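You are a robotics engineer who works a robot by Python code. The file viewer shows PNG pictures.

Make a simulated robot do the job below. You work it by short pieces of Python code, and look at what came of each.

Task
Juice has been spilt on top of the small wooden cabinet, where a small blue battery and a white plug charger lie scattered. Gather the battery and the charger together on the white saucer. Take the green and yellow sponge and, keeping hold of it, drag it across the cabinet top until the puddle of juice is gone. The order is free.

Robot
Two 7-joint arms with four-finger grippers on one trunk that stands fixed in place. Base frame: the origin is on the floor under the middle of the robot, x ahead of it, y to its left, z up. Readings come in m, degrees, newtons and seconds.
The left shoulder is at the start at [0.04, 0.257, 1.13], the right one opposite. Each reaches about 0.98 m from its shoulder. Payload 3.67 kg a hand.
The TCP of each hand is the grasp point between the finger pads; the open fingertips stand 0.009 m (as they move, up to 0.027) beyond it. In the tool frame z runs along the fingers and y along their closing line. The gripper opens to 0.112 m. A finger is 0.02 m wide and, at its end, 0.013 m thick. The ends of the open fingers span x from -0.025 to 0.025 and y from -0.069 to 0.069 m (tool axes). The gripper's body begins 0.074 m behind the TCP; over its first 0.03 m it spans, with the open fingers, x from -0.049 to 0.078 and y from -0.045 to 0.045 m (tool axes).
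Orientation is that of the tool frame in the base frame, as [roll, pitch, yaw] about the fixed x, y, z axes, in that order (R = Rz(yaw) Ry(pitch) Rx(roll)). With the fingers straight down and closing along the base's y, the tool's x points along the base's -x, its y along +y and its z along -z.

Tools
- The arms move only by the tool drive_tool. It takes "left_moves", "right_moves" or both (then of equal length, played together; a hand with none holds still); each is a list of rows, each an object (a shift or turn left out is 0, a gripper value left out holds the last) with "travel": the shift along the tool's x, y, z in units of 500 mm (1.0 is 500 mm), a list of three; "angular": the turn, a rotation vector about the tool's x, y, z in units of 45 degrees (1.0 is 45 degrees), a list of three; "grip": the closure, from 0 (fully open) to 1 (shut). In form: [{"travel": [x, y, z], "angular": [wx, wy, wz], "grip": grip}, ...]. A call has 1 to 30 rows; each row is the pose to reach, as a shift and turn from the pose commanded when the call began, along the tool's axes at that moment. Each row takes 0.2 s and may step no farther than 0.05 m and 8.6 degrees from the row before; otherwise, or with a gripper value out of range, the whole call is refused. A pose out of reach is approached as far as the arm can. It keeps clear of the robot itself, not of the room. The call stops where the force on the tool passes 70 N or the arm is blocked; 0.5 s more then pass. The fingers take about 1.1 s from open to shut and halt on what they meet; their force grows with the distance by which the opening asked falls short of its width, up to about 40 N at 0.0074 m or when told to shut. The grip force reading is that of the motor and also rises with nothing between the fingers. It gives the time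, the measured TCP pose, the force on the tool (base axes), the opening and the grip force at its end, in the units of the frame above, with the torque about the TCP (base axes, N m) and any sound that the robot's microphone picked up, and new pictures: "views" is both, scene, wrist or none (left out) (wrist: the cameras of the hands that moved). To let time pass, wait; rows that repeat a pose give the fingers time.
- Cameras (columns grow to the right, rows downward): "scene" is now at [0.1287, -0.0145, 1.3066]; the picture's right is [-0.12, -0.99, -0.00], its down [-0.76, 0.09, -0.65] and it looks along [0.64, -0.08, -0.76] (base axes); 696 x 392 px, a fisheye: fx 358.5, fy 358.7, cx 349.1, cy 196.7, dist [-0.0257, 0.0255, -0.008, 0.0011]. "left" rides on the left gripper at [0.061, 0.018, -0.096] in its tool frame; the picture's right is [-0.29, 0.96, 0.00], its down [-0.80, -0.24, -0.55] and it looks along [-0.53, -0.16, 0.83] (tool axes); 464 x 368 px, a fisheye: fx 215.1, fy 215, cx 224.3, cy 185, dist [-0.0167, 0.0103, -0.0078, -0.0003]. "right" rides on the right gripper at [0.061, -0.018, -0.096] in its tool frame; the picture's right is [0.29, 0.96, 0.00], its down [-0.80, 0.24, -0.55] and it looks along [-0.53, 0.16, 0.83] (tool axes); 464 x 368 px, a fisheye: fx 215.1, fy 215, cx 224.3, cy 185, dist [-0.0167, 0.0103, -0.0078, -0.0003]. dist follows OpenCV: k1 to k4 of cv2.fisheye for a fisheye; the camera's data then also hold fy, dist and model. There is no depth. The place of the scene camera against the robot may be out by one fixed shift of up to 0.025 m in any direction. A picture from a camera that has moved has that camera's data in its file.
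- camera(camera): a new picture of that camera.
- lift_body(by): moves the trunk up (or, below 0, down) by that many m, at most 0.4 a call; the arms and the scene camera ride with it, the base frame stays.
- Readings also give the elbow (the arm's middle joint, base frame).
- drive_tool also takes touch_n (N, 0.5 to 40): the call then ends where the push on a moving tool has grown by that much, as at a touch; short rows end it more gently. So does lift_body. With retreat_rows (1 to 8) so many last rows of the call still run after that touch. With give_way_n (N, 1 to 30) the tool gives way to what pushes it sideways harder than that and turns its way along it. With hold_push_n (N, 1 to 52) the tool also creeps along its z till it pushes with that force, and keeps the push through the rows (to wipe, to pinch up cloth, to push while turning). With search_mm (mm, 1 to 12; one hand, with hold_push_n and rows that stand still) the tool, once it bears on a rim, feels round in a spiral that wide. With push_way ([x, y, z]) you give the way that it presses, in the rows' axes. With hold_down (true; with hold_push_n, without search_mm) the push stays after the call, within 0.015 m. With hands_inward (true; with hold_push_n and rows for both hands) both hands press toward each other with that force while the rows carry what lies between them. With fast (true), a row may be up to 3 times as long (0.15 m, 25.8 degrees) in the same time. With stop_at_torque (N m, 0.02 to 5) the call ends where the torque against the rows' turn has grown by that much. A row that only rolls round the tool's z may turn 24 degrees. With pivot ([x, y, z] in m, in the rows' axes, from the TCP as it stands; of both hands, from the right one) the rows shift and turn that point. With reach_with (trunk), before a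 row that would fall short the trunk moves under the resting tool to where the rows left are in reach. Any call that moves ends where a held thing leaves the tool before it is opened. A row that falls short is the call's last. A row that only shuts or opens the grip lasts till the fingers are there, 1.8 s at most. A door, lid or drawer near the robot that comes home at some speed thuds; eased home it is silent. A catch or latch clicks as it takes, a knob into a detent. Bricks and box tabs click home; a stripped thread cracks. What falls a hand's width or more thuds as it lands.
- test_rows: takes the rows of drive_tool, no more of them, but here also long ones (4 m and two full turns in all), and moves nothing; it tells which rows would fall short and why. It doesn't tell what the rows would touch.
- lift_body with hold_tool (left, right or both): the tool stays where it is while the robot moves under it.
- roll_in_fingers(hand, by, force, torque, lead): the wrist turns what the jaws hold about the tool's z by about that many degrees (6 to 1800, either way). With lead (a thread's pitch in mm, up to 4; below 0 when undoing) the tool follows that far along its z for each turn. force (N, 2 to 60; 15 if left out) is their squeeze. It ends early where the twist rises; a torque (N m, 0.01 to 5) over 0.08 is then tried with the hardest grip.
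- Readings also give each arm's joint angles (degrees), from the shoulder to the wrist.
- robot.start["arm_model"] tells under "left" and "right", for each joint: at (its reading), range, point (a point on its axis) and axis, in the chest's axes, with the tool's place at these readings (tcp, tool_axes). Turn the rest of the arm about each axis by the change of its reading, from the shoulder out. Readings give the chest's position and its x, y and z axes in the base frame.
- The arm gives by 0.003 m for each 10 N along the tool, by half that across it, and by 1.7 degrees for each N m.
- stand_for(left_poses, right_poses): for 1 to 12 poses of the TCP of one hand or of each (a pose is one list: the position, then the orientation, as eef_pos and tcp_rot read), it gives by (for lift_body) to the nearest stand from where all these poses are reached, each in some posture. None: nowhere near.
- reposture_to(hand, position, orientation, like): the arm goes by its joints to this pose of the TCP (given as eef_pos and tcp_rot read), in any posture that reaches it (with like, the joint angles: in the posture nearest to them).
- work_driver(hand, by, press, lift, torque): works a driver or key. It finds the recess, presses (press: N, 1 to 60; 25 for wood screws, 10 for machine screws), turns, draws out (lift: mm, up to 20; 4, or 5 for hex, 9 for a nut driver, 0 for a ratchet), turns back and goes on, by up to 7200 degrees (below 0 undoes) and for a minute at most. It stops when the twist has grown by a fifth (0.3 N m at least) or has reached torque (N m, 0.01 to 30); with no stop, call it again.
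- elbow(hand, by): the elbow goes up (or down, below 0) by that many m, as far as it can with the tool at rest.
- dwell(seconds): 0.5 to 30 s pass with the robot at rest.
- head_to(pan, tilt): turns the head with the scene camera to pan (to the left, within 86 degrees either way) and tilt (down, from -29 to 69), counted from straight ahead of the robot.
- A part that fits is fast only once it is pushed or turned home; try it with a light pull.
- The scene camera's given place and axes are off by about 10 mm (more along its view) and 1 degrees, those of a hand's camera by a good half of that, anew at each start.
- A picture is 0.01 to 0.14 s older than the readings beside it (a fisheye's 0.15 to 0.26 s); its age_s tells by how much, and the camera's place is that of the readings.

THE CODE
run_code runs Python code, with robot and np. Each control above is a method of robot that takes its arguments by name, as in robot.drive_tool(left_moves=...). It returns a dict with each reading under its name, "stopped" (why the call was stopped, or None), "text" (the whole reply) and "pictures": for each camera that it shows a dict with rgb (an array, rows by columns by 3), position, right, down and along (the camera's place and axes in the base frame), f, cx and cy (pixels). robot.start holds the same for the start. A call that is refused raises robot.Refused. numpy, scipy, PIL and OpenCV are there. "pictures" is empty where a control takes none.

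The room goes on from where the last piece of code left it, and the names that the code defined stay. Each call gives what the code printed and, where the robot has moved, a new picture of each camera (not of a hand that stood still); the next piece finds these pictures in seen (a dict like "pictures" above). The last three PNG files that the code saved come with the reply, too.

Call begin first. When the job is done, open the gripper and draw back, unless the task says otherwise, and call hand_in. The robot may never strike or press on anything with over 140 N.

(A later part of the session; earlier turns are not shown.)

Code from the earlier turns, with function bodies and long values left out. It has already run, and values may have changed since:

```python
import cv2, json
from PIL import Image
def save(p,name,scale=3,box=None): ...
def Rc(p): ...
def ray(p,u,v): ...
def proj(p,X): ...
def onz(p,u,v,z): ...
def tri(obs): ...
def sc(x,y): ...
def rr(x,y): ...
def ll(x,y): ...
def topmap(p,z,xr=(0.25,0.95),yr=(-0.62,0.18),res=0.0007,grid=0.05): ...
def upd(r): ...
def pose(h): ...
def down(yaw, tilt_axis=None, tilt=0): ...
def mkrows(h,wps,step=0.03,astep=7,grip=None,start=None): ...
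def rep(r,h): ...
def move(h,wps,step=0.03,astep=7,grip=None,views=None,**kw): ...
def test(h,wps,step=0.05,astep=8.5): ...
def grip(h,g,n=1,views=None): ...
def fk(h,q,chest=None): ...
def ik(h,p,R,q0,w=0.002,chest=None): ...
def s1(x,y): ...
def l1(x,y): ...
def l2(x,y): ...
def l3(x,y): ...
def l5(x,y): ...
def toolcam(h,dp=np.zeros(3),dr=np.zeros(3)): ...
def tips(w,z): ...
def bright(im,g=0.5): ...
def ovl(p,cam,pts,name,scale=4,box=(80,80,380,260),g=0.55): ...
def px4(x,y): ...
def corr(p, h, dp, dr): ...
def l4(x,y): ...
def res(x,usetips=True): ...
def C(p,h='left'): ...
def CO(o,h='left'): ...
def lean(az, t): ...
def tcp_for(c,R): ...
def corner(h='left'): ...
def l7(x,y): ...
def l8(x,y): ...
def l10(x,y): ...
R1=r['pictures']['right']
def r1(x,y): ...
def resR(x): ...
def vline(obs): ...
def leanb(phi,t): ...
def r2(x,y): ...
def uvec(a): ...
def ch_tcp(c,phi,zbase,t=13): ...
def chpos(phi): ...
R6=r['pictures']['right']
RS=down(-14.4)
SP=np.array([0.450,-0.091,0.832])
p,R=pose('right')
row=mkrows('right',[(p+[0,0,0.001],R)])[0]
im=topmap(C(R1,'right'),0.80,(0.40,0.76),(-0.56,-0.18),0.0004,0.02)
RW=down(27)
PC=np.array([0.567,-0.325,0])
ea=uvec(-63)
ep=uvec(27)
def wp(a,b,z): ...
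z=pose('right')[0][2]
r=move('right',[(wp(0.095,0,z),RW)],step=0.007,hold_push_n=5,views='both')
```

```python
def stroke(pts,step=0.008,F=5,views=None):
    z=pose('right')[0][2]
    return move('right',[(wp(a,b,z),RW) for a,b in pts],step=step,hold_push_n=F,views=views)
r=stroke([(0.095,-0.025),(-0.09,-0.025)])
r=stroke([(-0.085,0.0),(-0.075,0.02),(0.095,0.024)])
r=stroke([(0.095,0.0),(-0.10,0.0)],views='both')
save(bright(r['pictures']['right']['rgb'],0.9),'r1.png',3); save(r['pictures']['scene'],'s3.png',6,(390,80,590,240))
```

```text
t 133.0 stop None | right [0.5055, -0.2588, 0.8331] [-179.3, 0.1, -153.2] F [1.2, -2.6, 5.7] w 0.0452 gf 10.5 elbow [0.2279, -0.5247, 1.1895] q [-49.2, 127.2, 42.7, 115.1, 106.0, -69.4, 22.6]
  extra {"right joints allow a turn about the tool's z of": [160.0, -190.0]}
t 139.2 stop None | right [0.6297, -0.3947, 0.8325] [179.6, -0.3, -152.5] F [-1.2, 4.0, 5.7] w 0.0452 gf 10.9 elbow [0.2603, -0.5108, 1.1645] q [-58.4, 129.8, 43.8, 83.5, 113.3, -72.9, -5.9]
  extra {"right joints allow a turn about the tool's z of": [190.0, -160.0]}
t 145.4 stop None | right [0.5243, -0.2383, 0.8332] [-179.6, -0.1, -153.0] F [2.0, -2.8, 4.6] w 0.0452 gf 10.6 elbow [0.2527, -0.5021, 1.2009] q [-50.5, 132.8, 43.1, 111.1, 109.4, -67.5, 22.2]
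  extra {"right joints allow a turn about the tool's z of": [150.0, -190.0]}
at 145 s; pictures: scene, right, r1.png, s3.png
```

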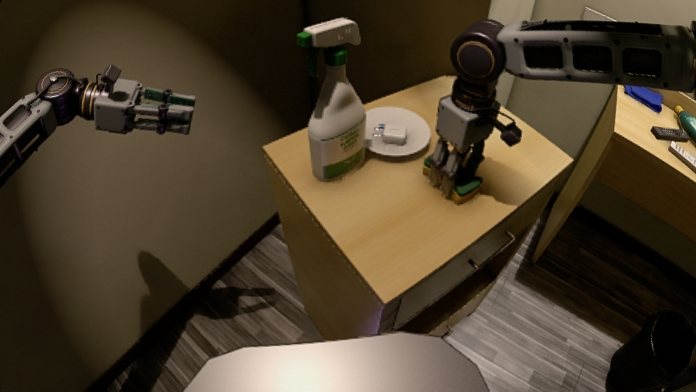

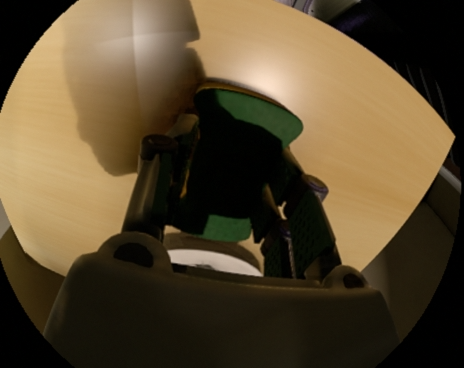

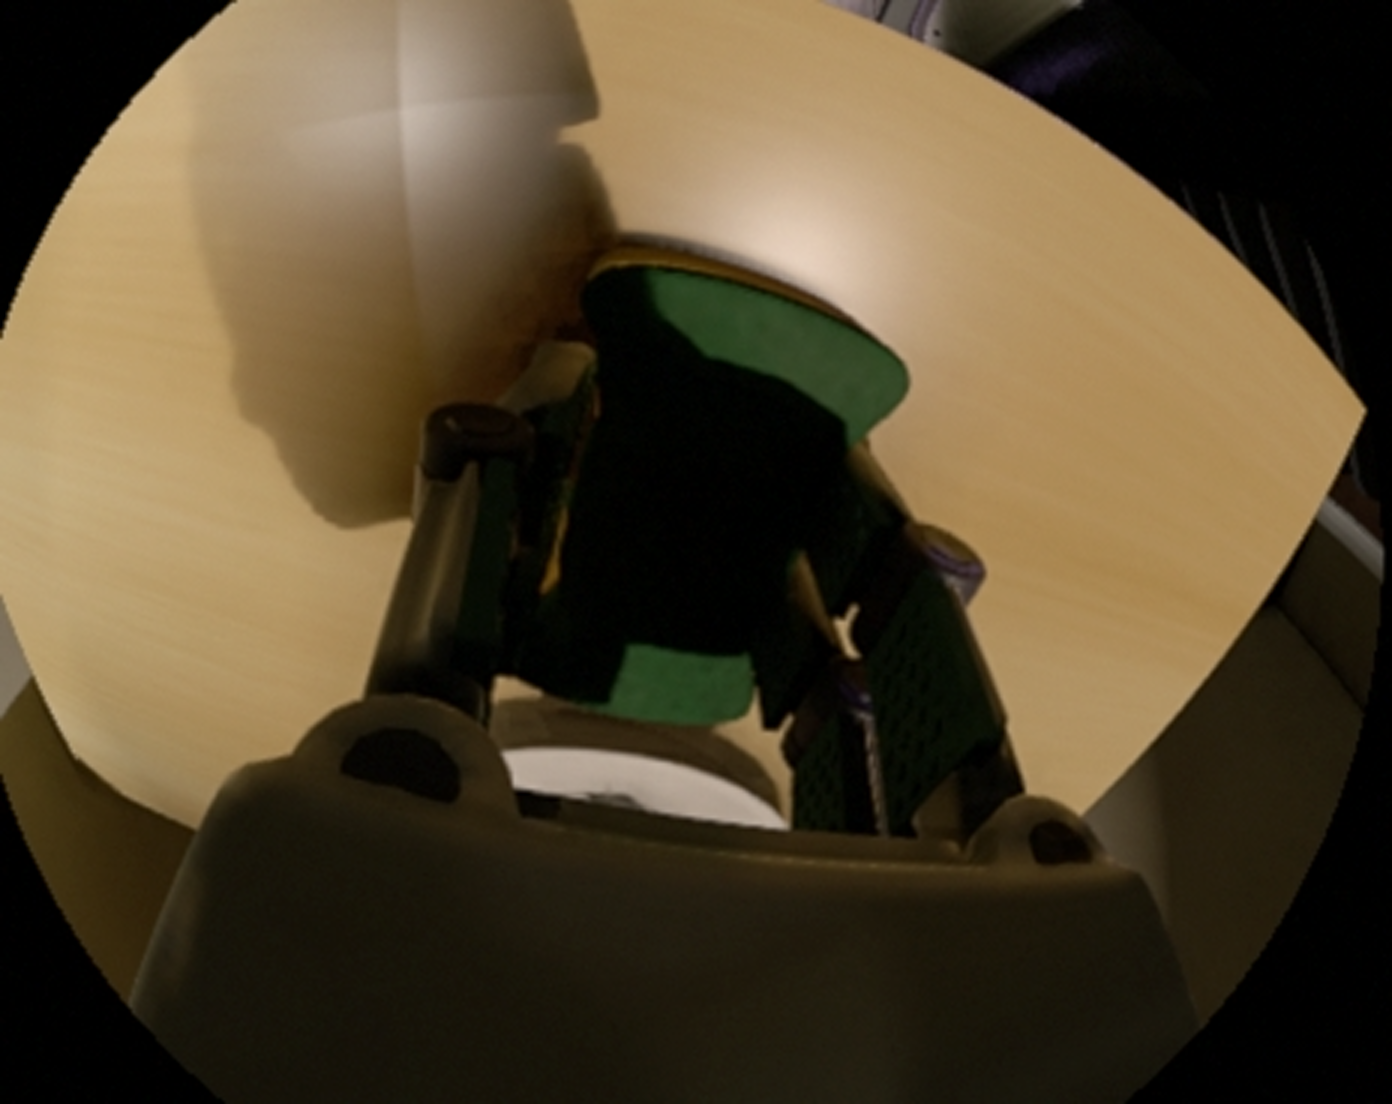

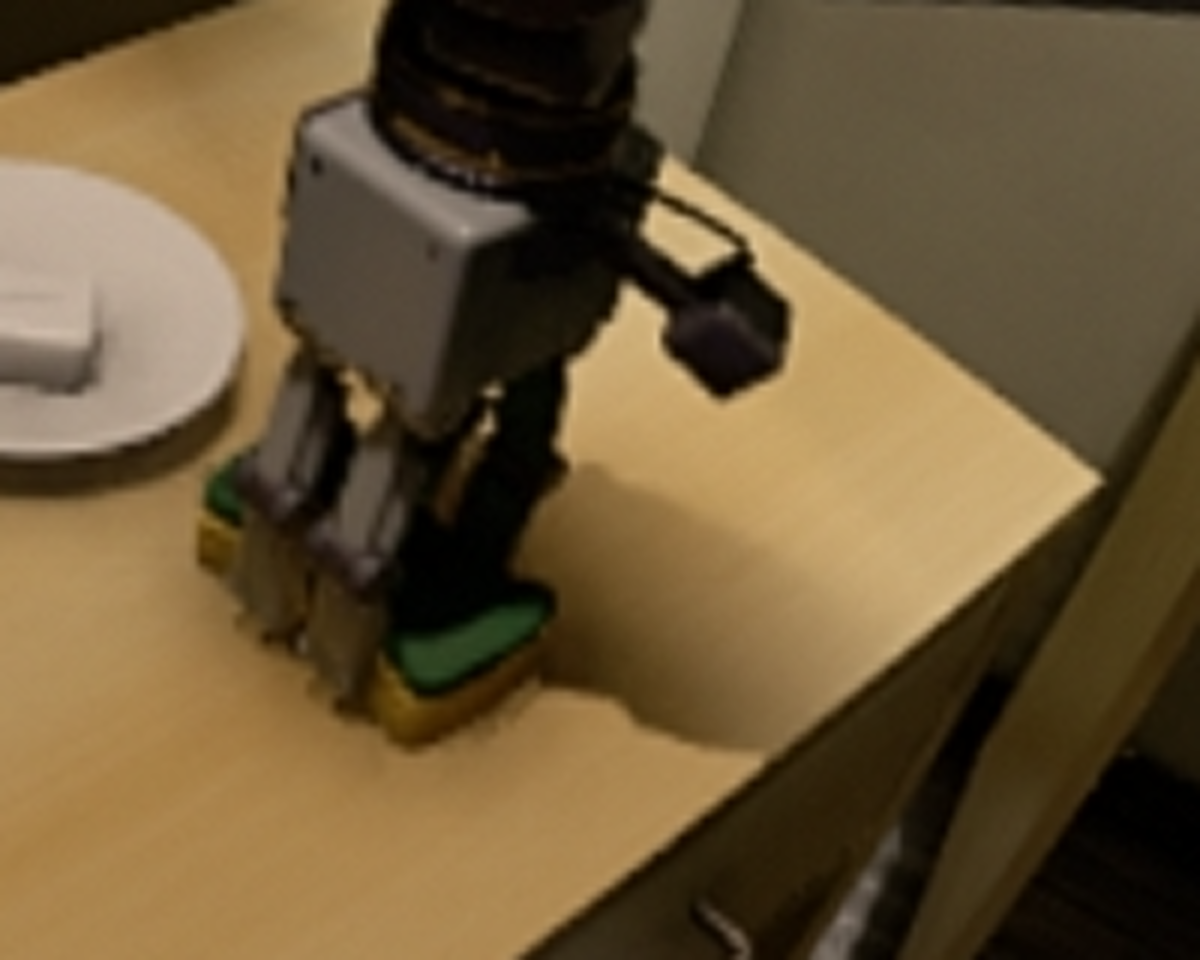

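```python
r=stroke([(-0.095,0.0),(0.11,0.0)])
p,R=pose('right')
r=move('right',[(p+[0,0,0.015],RW),(wp(0.13,0,0.91),RW)],step=0.01,views='both')
Sx=r['pictures']['scene']; Rx=r['pictures']['right']
save(Sx,'s3.png',6,(390,80,590,240)); save(Rx,'r1.png',3)
def enh(im,k=3):
    f=im.astype(np.float32); b=cv2.GaussianBlur(f,(0,0),40); return np.clip(128+(cv2.GaussianBlur(f,(0,0),2)-b)*k,0,255).astype(np.uint8)
a=topmap(Sx,0.795,(0.44,0.70),(-0.48,-0.20),0.0005,0); b=topmap(C(Rx,'right'),0.80,(0.44,0.70),(-0.48,-0.20),0.0005,0)
Image.fromarray(np.vstack([np.hstack([a,b]),np.hstack([enh(a,5),enh(b,5)])])).save('m.png')
```

```text
t 151.2 stop None | right [0.6152, -0.4213, 0.8334] [179.2, 0.1, -153.2] F [-1.4, 2.8, 4.7] w 0.0452 gf 11.2 elbow [0.241, -0.5264, 1.1633] q [-55.1, 126.3, 40.5, 85.8, 113.0, -72.3, -7.2]
  extra {"right joints allow a turn about the tool's z of": [190.0, -160.0]}
t 153.9 stop None | right [0.6251, -0.4407, 0.9069] [-179.5, -0.3, -153.1] F [-0.3, 0.7, -0.4] w 0.0452 gf 9.9 elbow [0.231, -0.5218, 1.1898] q [-49.8, 127.3, 41.6, 81.4, 114.6, -80.2, -10.3]
  extra {"right joints allow a turn about the tool's z of": [190.0, -160.0]}
at 154 s; pictures: scene, right, s3.png, r1.png, m.png
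```

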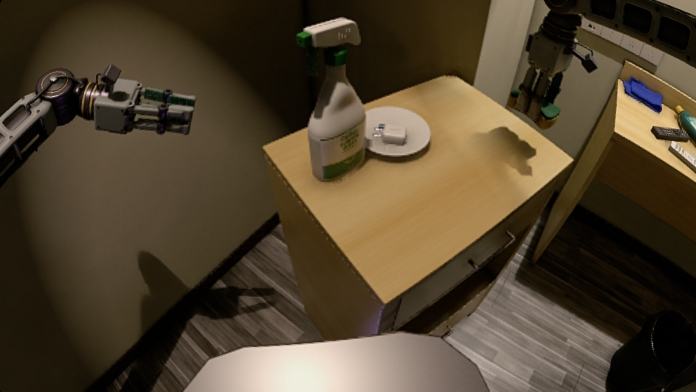

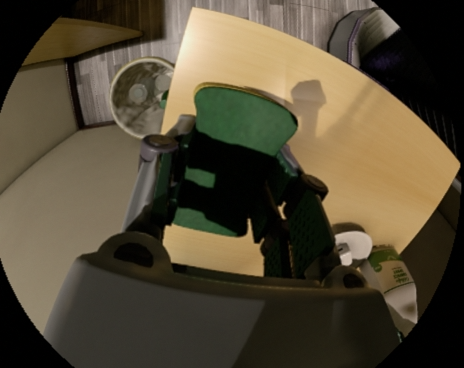

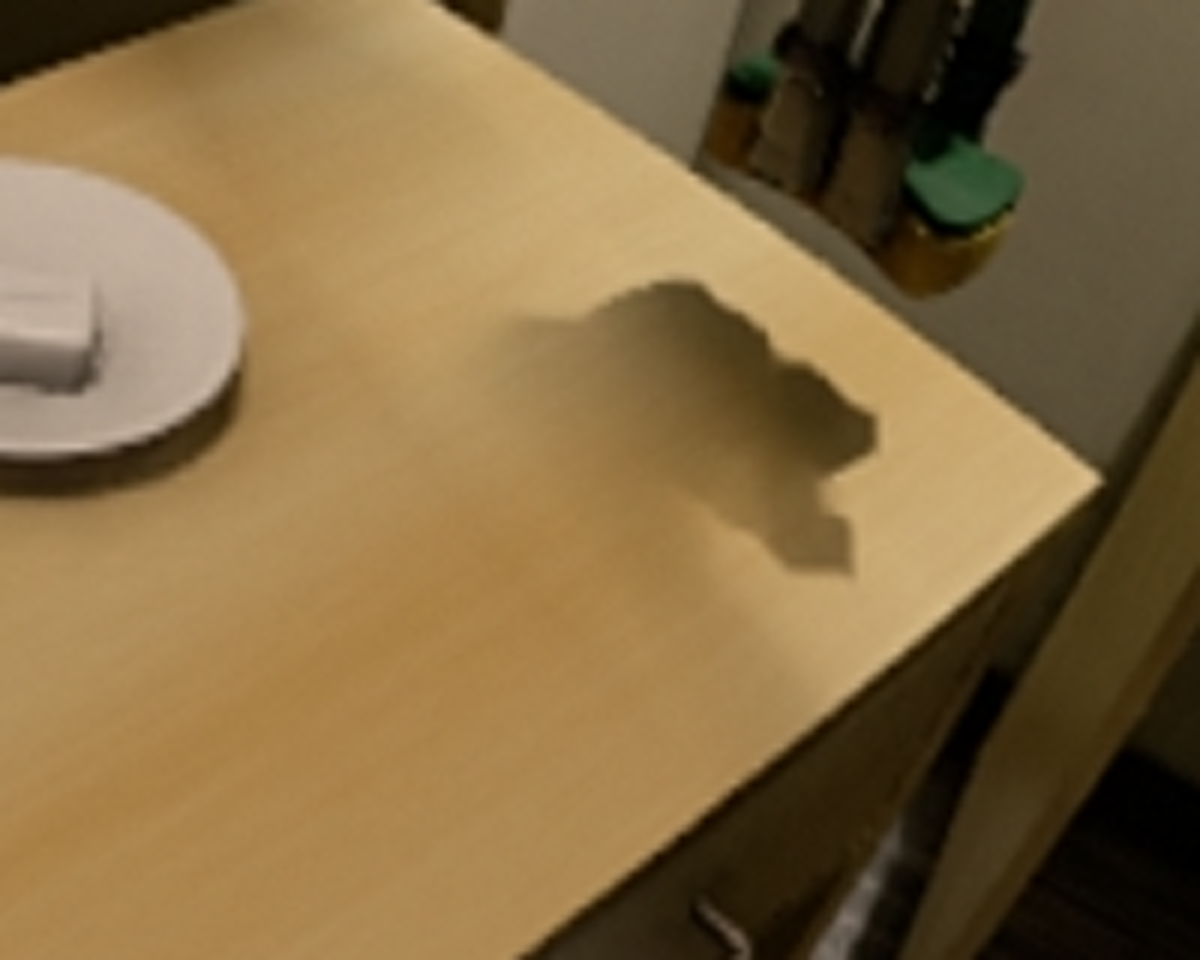

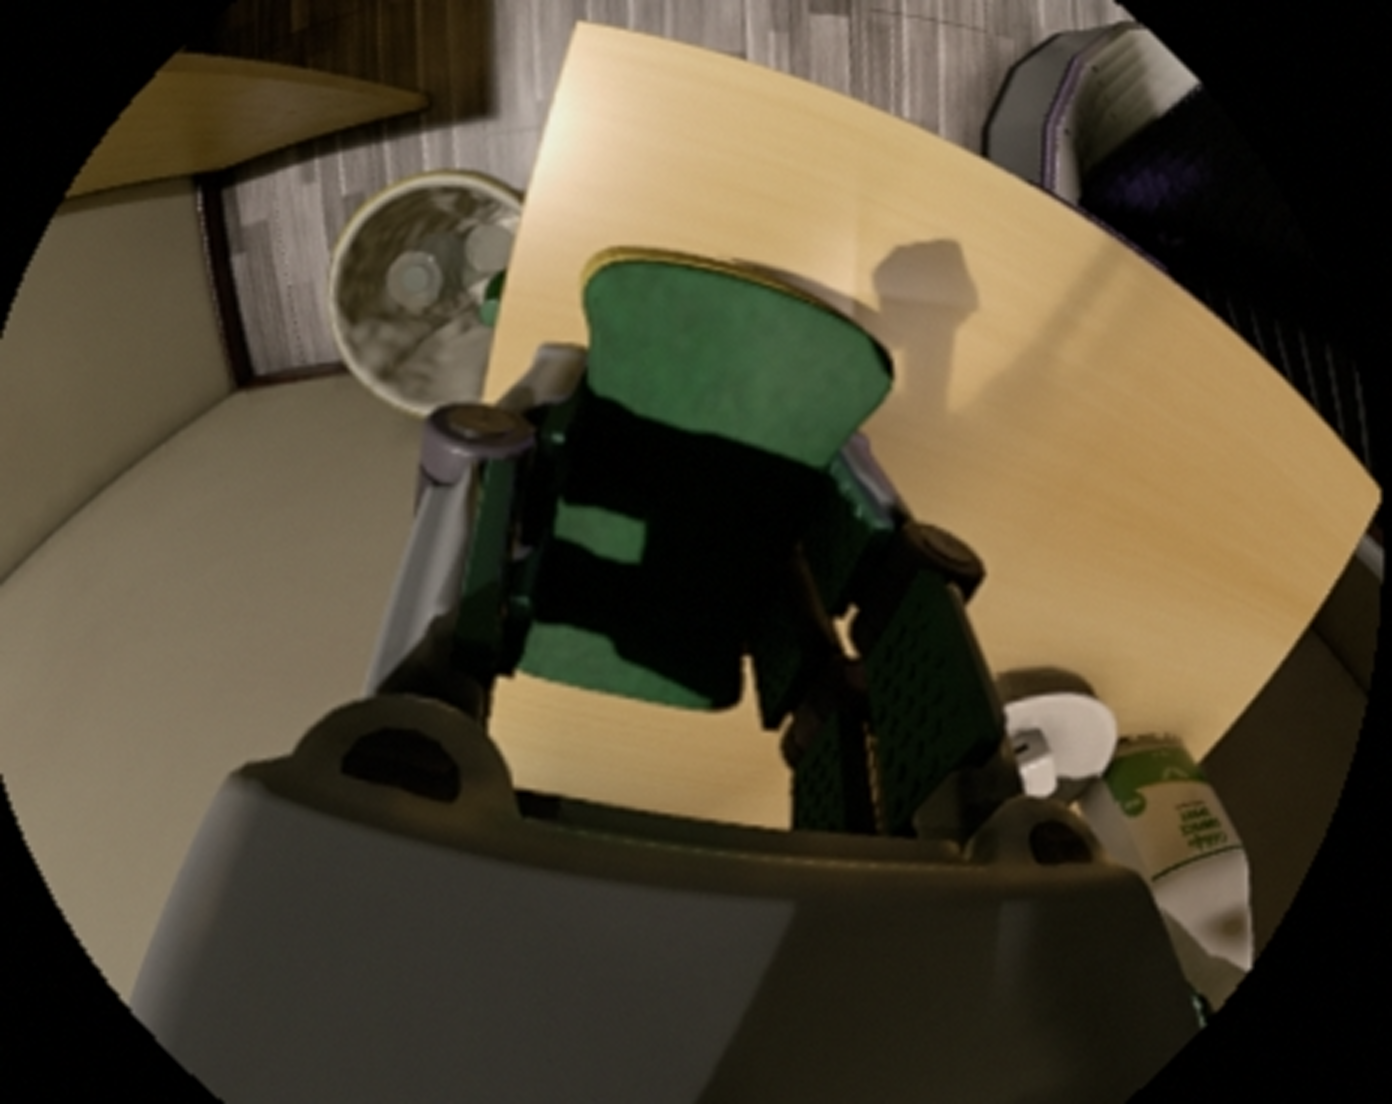

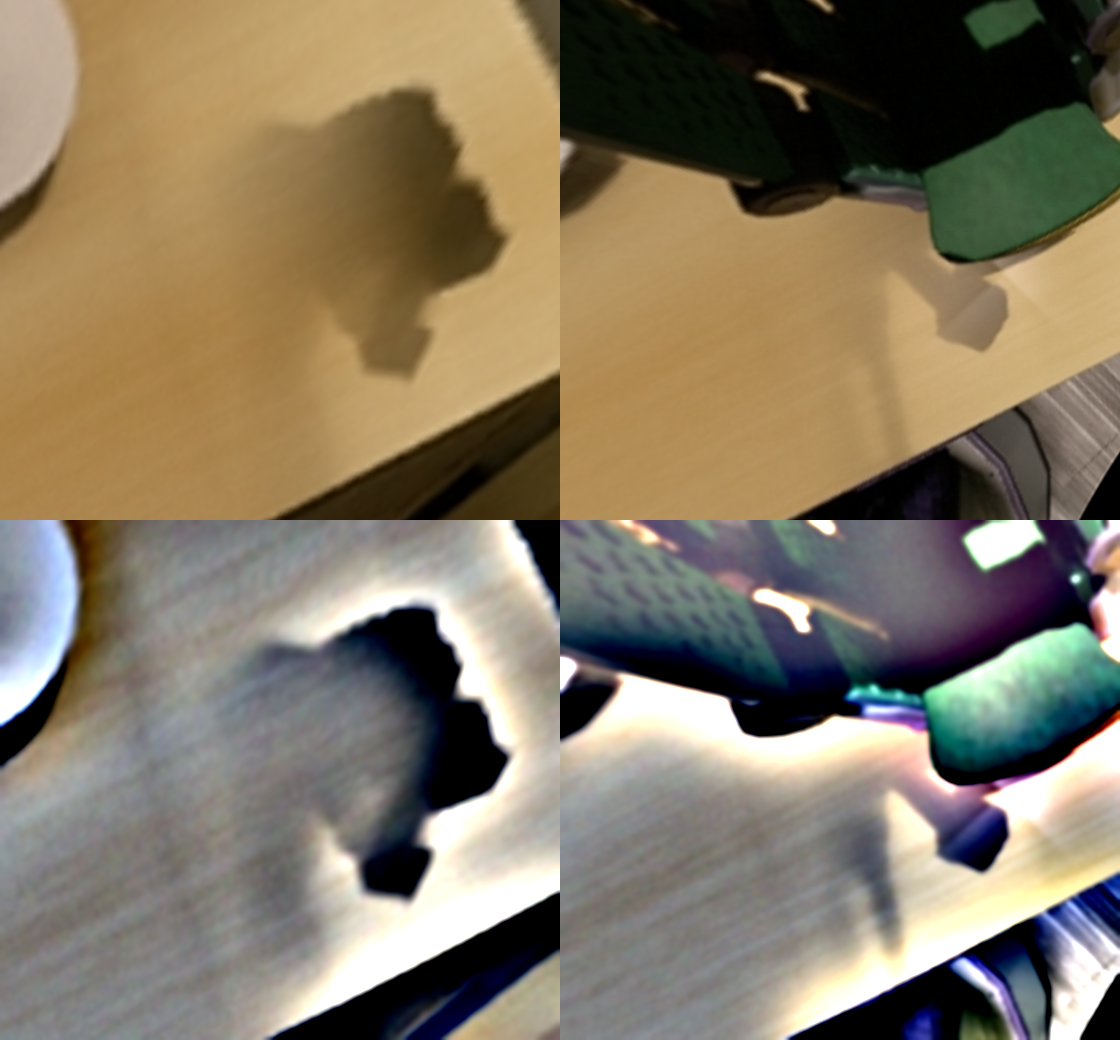

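```python
r=move('right',[(wp(0.105,0.022,0.85),RW)],step=0.012)
r=move('right',[(wp(0.105,0.022,0.828),RW)],step=0.002,touch_n=4)
r=stroke([(-0.05,0.022),(-0.08,0.01),(-0.09,-0.02)],step=0.0085)
r=stroke([(0.09,-0.025)])
r=stroke([(0.09,0.0),(-0.105,0.0)])
p,R=pose('right')
r=move('right',[(p+[0,0,0.012],RW),(p+[0,0,0.035],RW),([0.46,-0.16,0.87],down(0)),([0.450,-0.091,0.868],RS)],step=0.013,astep=5,views='both')
Sx=r['pictures']['scene']; Rx=r['pictures']['right']
save(Sx,'s3.png',6,(390,80,590,240))
a=topmap(Sx,0.795,(0.44,0.70),(-0.48,-0.20),0.0005,0); b=topmap(C(Rx,'right'),0.80,(0.44,0.70),(-0.48,-0.20),0.0005,0)
Image.fromarray(np.vstack([np.hstack([a,b]),np.hstack([enh(a,5),enh(b,5)])])).save('m.png')
```

```text
t 155.6 stop None | right [0.6351, -0.4084, 0.8518] [180.0, 0.5, -153.0] F [0.9, 0.3, -0.3] w 0.0452 gf 9.6 elbow [0.2509, -0.5102, 1.1741] q [-55.5, 130.0, 41.6, 82.5, 114.9, -73.2, -7.3]
  extra {"right joints allow a turn about the tool's z of": [190.0, -160.0]}
t 158.2 stop stopped in row 11 (right hand): the force on the tool changed by as much as was asked; the commanded pose now lies on the row's line, as far along as the tool got | right [0.6354, -0.4082, 0.8353] [-179.9, -0.2, -153.1] F [0.0, 0.0, 1.4] w 0.0452 gf 10.3 elbow [0.2599, -0.5106, 1.1705] q [-57.0, 130.6, 41.3, 82.0, 114.8, -72.3, -7.3]
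  extra {"right joints allow a turn about the tool's z of": [190.0, -160.0], 'stopped in row 11 (right hand)': "the force on the tool changed by as much as was asked; the commanded pose now lies on the row's line, as far along as the tool got"}
t 164.0 stop None | right [0.5087, -0.2532, 0.8337] [-180.0, 0.4, -152.6] F [3.0, 0.5, 3.5] w 0.0452 gf 10.7 elbow [0.2331, -0.5124, 1.2037] q [-46.4, 130.2, 38.9, 114.5, 109.3, -66.1, 21.1]
  extra {"right joints allow a turn about the tool's z of": [160.0, -190.0]}
t 169.0 stop None | right [0.5841, -0.4173, 0.8332] [179.6, 0.0, -152.8] F [-1.4, 4.0, 5.2] w 0.0452 gf 10.7 elbow [0.2154, -0.5406, 1.1714] q [-49.3, 123.5, 35.7, 93.2, 111.6, -71.4, -4.4]
  extra {"right joints allow a turn about the tool's z of": [190.0, -170.0]}
t 175.2 stop None | right [0.5204, -0.2328, 0.8333] [-179.5, -0.4, -153.6] F [1.0, -2.1, 3.7] w 0.0452 gf 10.3 elbow [0.2542, -0.4873, 1.2174] q [-47.6, 135.7, 39.5, 111.7, 112.2, -65.0, 22.7]
  extra {"right joints allow a turn about the tool's z of": [150.0, -190.0]}
t 179.6 stop None | right [0.4491, -0.0906, 0.8659] [179.8, -0.3, 166.0] F [-0.2, 0.3, -0.8] w 0.0452 gf 9.5 elbow [0.287, -0.4294, 1.2433] q [-49.6, 146.5, 53.4, 119.2, 115.3, -65.6, 83.3]
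  extra {"right joints allow a turn about the tool's z of": [90.0, -260.0]}
at 180 s; pictures: scene, right, s3.png, m.png
```

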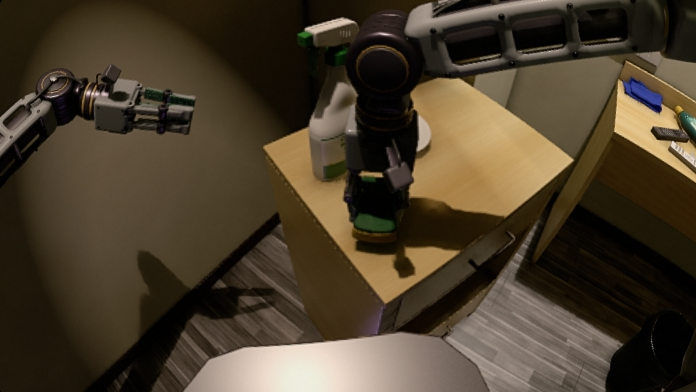

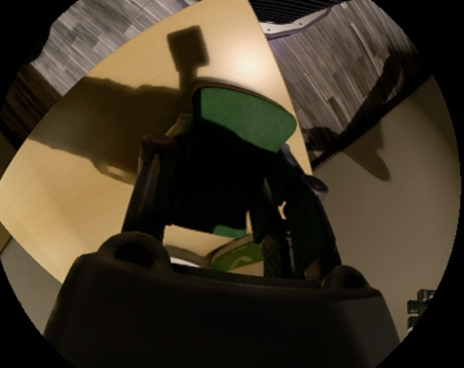

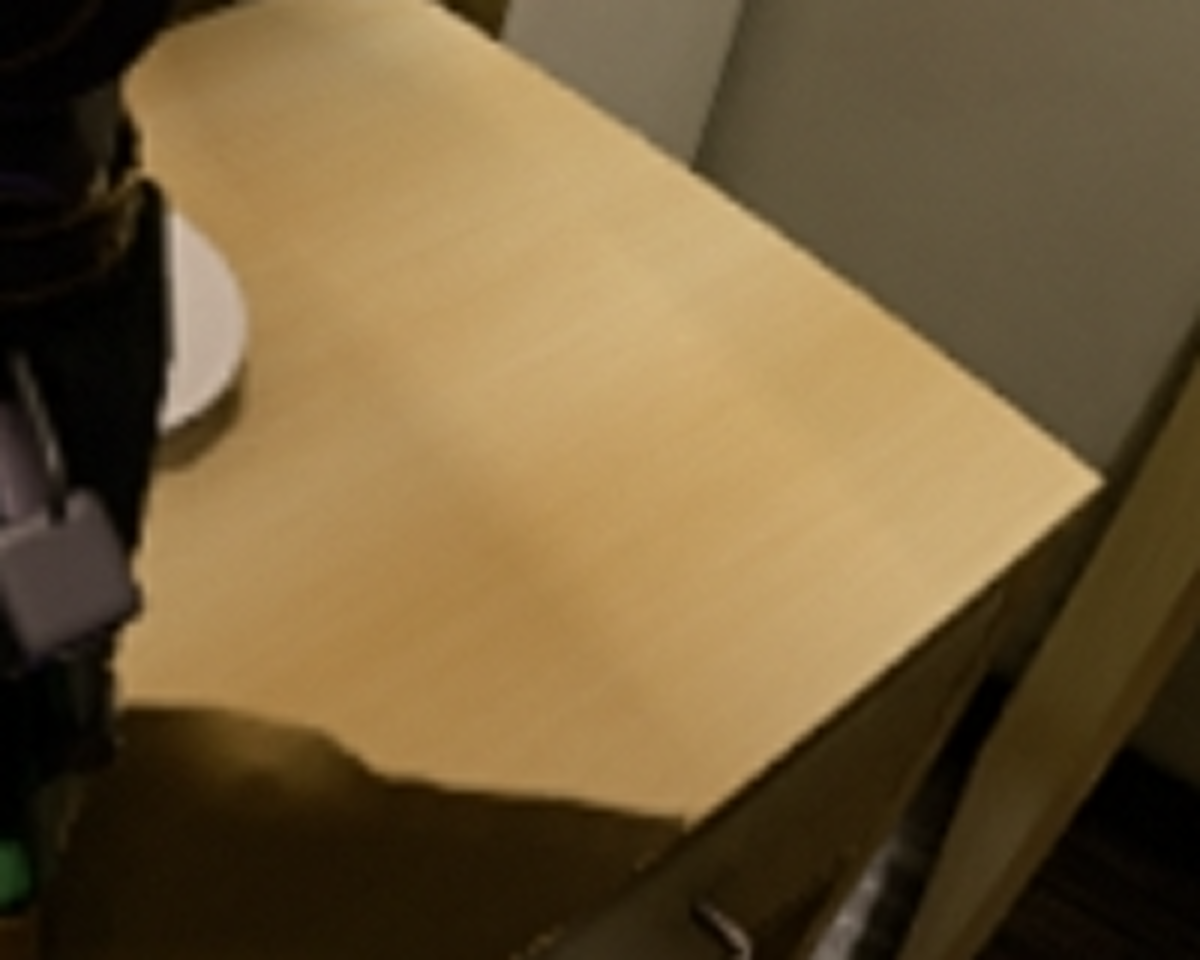

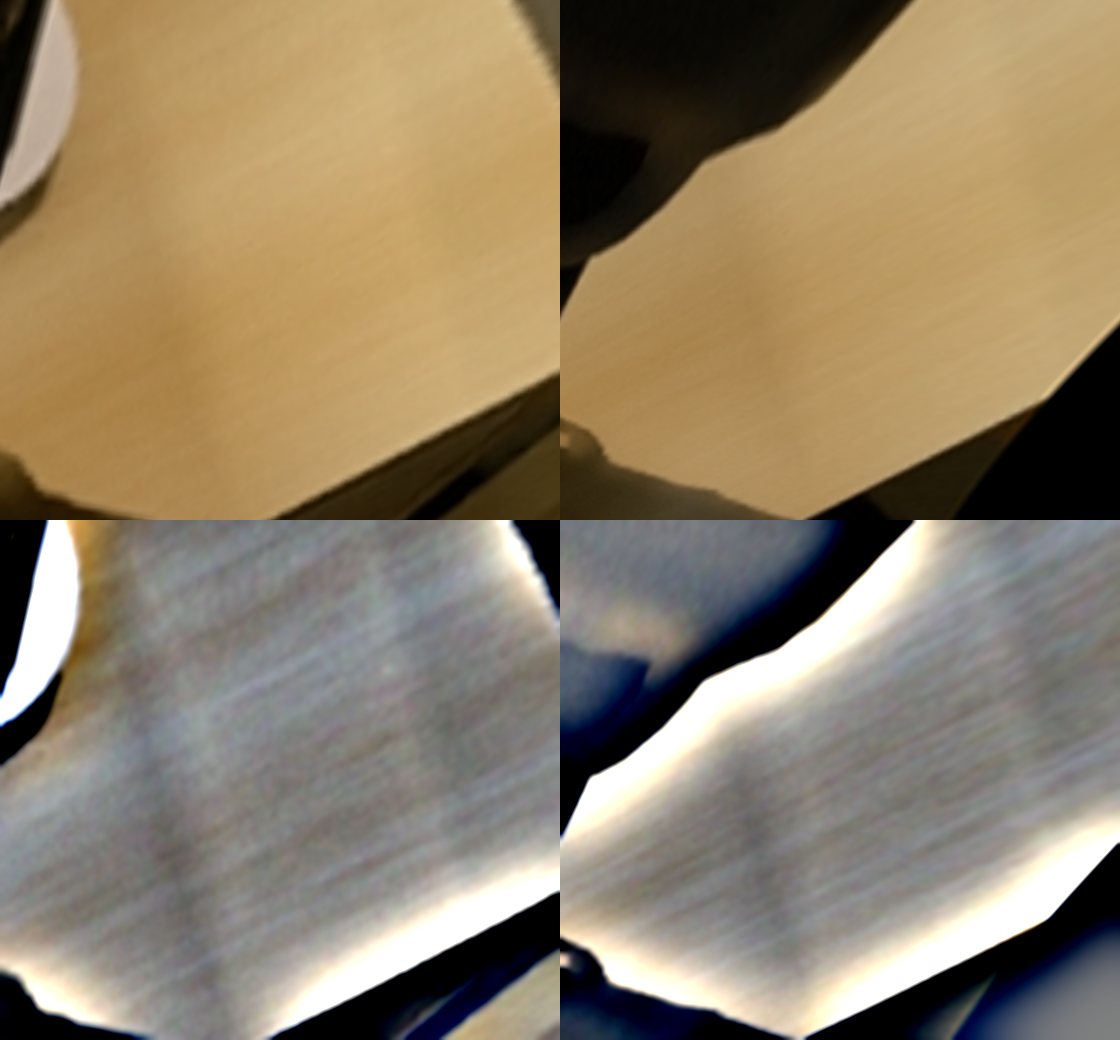

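```python
r=move('right',[([0.450,-0.092,0.846],RS)],step=0.006)
r=move('right',[([0.450,-0.092,0.833],RS)],step=0.0015,touch_n=2.5)
r=upd(robot.drive_tool(right_moves=[{'grip':x} for x in (0.55,0.48,0.41,0.33,0.22,0.12)])); rep(r,'right')
r=move('right',[([0.448,-0.093,0.89],RS),([0.44,-0.16,0.93],RS)],step=0.012,grip=0.0,views='wrist')
Ra=r['pictures']['right']
r=move('right',[([0.46,-0.33,0.97],down(0)),([0.46,-0.40,1.0],down(0))],step=0.025,views='both')
Sx=r['pictures']['scene']; Rx=r['pictures']['right']
save(Sx,'s3.png',4,(250,0,590,320)); save(Rx,'r1.png',3)
Image.fromarray(np.hstack([topmap(C(p,'right'),0.83,(0.37,0.53),(-0.17,-0.01),0.00025,0.01) for p in (R6,Ra)])).save('m.png')
```

```text
t 180.8 stop None | right [0.4489, -0.0918, 0.8466] [180.0, 0.2, 165.4] F [0.7, -0.2, -0.1] w 0.0452 gf 10.0 elbow [0.2952, -0.4295, 1.2322] q [-52.0, 146.5, 53.4, 119.6, 112.2, -64.7, 85.4]
  extra {"right joints allow a turn about the tool's z of": [80.0, -260.0]}
t 183.3 stop stopped in row 10 (right hand): the force on the tool changed by as much as was asked; the commanded pose now lies on the row's line, as far along as the tool got | right [0.4496, -0.0927, 0.8362] [179.9, 0.3, 165.4] F [-0.6, 0.2, 0.2] w 0.0452 gf 10.7 elbow [0.2968, -0.4282, 1.224] q [-53.8, 146.4, 53.3, 119.4, 110.4, -64.1, 86.0]
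  extra {"right joints allow a turn about the tool's z of": [80.0, -260.0], 'stopped in row 10 (right hand)': "the force on the tool changed by as much as was asked; the commanded pose now lies on the row's line, as far along as the tool got"}
t 184.9 stop None | right [0.4497, -0.0929, 0.8359] [-179.7, -0.2, 165.5] F [-0.3, -0.2, -0.1] w 0.0987 gf 0.1 elbow [0.2987, -0.4288, 1.2245] q [-53.9, 146.7, 53.3, 119.1, 110.7, -64.4, 85.8]
  extra {"right joints allow a turn about the tool's z of": [80.0, -260.0]}
t 187.8 stop None | right [0.4392, -0.1604, 0.9297] [179.9, -0.2, 165.5] F [0.2, -0.5, -0.5] w 0.1119 gf 0.1 elbow [0.228, -0.495, 1.234] q [-43.1, 132.8, 54.8, 122.8, 116.9, -76.3, 77.2]
  extra {"right joints allow a turn about the tool's z of": [100.0, -250.0]}
t 191.3 stop None | right [0.4623, -0.398, 1.0009] [179.8, 0.1, -179.9] F [-0.9, -0.7, 0.0] w 0.1119 gf 0.1 elbow [0.1147, -0.5897, 1.1414] q [-31.6, 104.2, 49.7, 112.8, 108.0, -100.4, 33.8]
  extra {"right joints allow a turn about the tool's z of": [140.0, -200.0]}
at 191 s; pictures: scene, right, s3.png, r1.png, m.png
```

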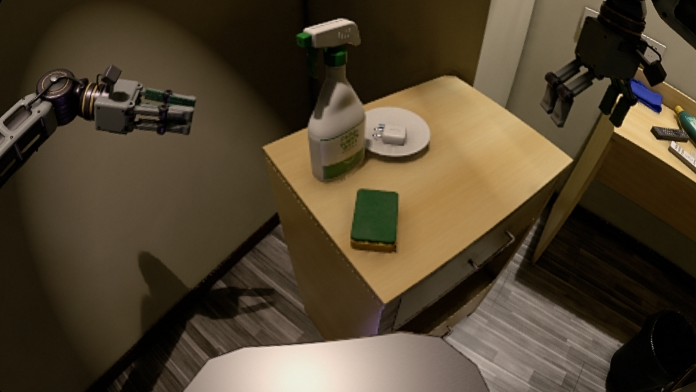

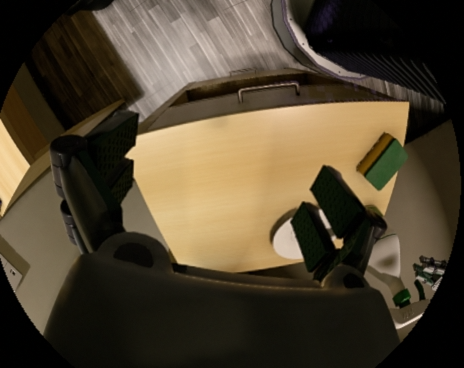

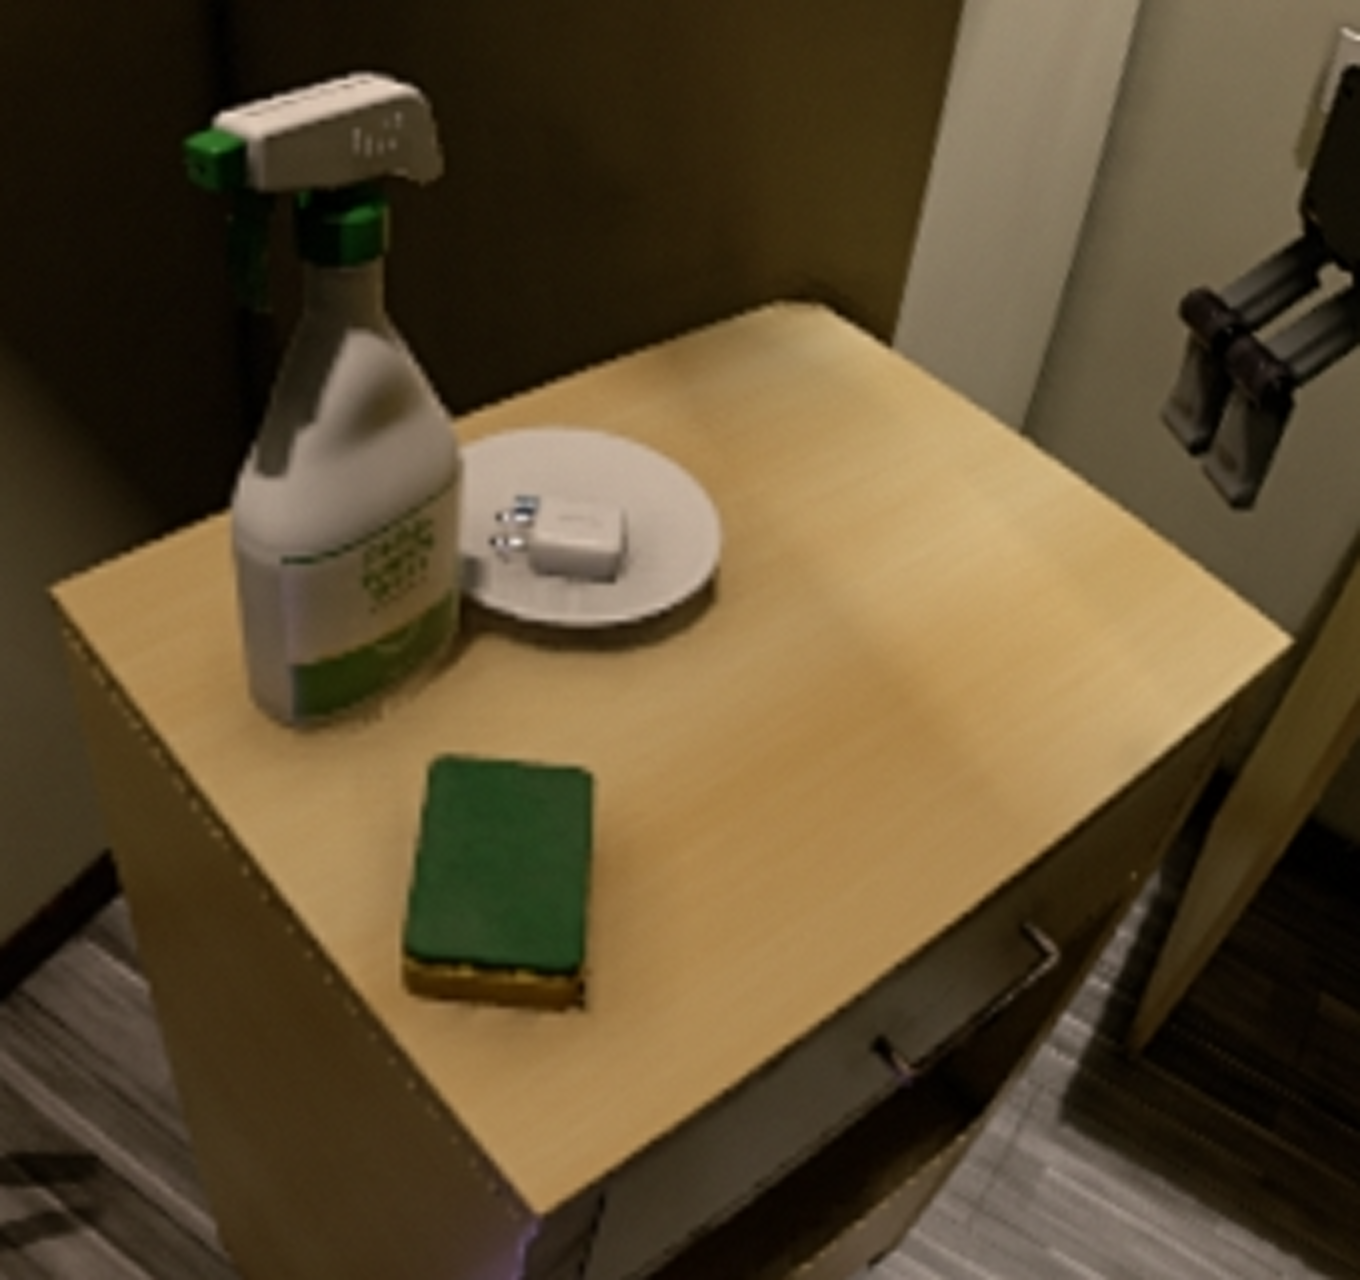

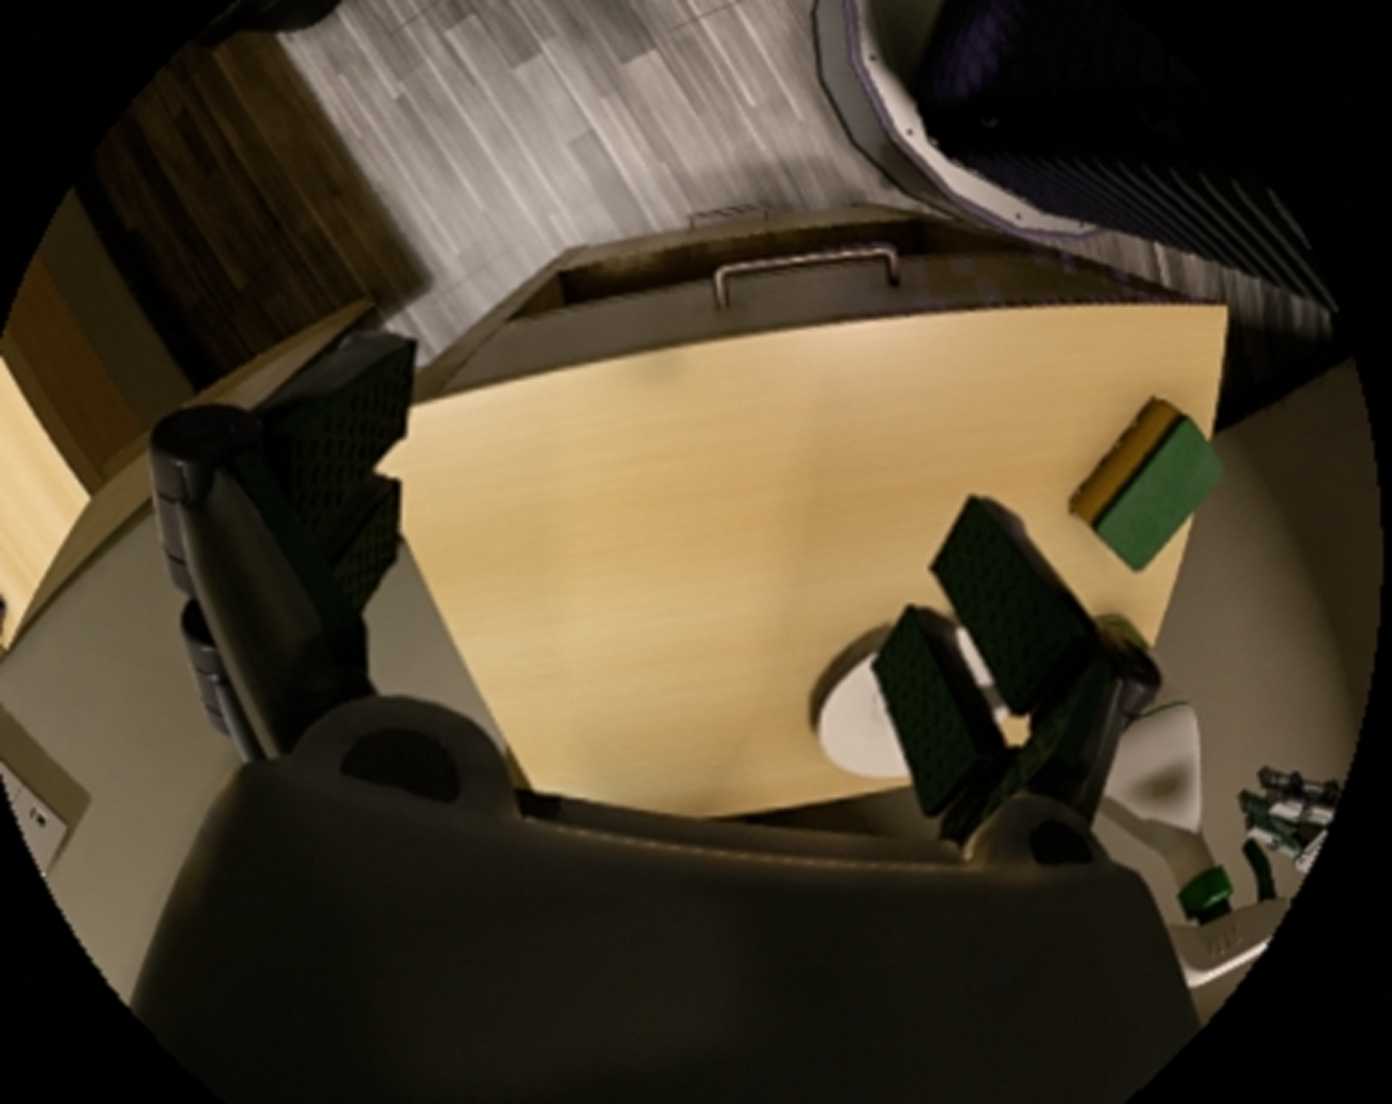

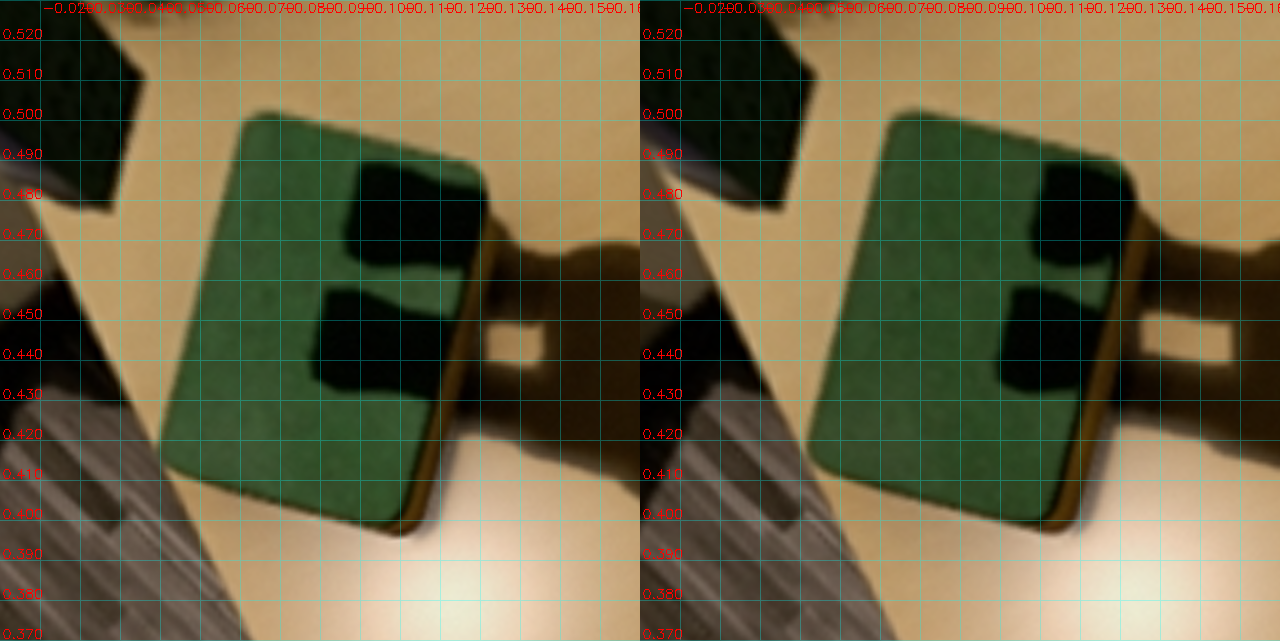

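```python
p,R=pose('left')
r=move('left',[(p+[0.02,0.01,0.04],R)],step=0.01,grip=0.0)
r=upd(robot.dwell(seconds=2)); rep(r,'left'); rep(r,'right')
Lf=robot.camera(camera='left')['pictures']['left']; Sf=robot.camera(camera='scene')['pictures']['scene']
save(Lf,'l3.png',7,(160,10,330,150)); save(Sf,'s3.png',10,(350,85,450,175))
```

```text
t 192.8 stop None | left [0.6369, 0.2233, 0.9729] [-179.6, -64.8, -84.6] F [-0.2, -0.2, 0.0] w 0.1115 gf 0.0 elbow [0.2318, 0.5521, 1.0423] q [84.3, 61.9, -80.7, 85.6, -32.9, 65.5, -73.1]
  extra {"left joints allow a turn about the tool's z of": [100.0, -270.0]}
t 194.8 stop None | left [0.6383, 0.2239, 0.9733] [-179.4, -64.9, -84.7] F [0.1, -0.1, -0.7] w 0.1115 gf 0.1 elbow [0.2318, 0.5509, 1.0429] q [84.3, 61.9, -80.7, 85.5, -32.9, 65.5, -73.2]
t 194.8 stop None | right [0.4622, -0.3981, 1.0009] [179.8, 0.2, 180.0] F [-0.2, -0.6, -0.5] w 0.1119 gf 0.2 elbow [0.1176, -0.5909, 1.1415] q [-31.6, 104.2, 49.7, 112.8, 108.0, -100.4, 33.8]
at 195 s; pictures: scene, left, l3.png, s3.png
```

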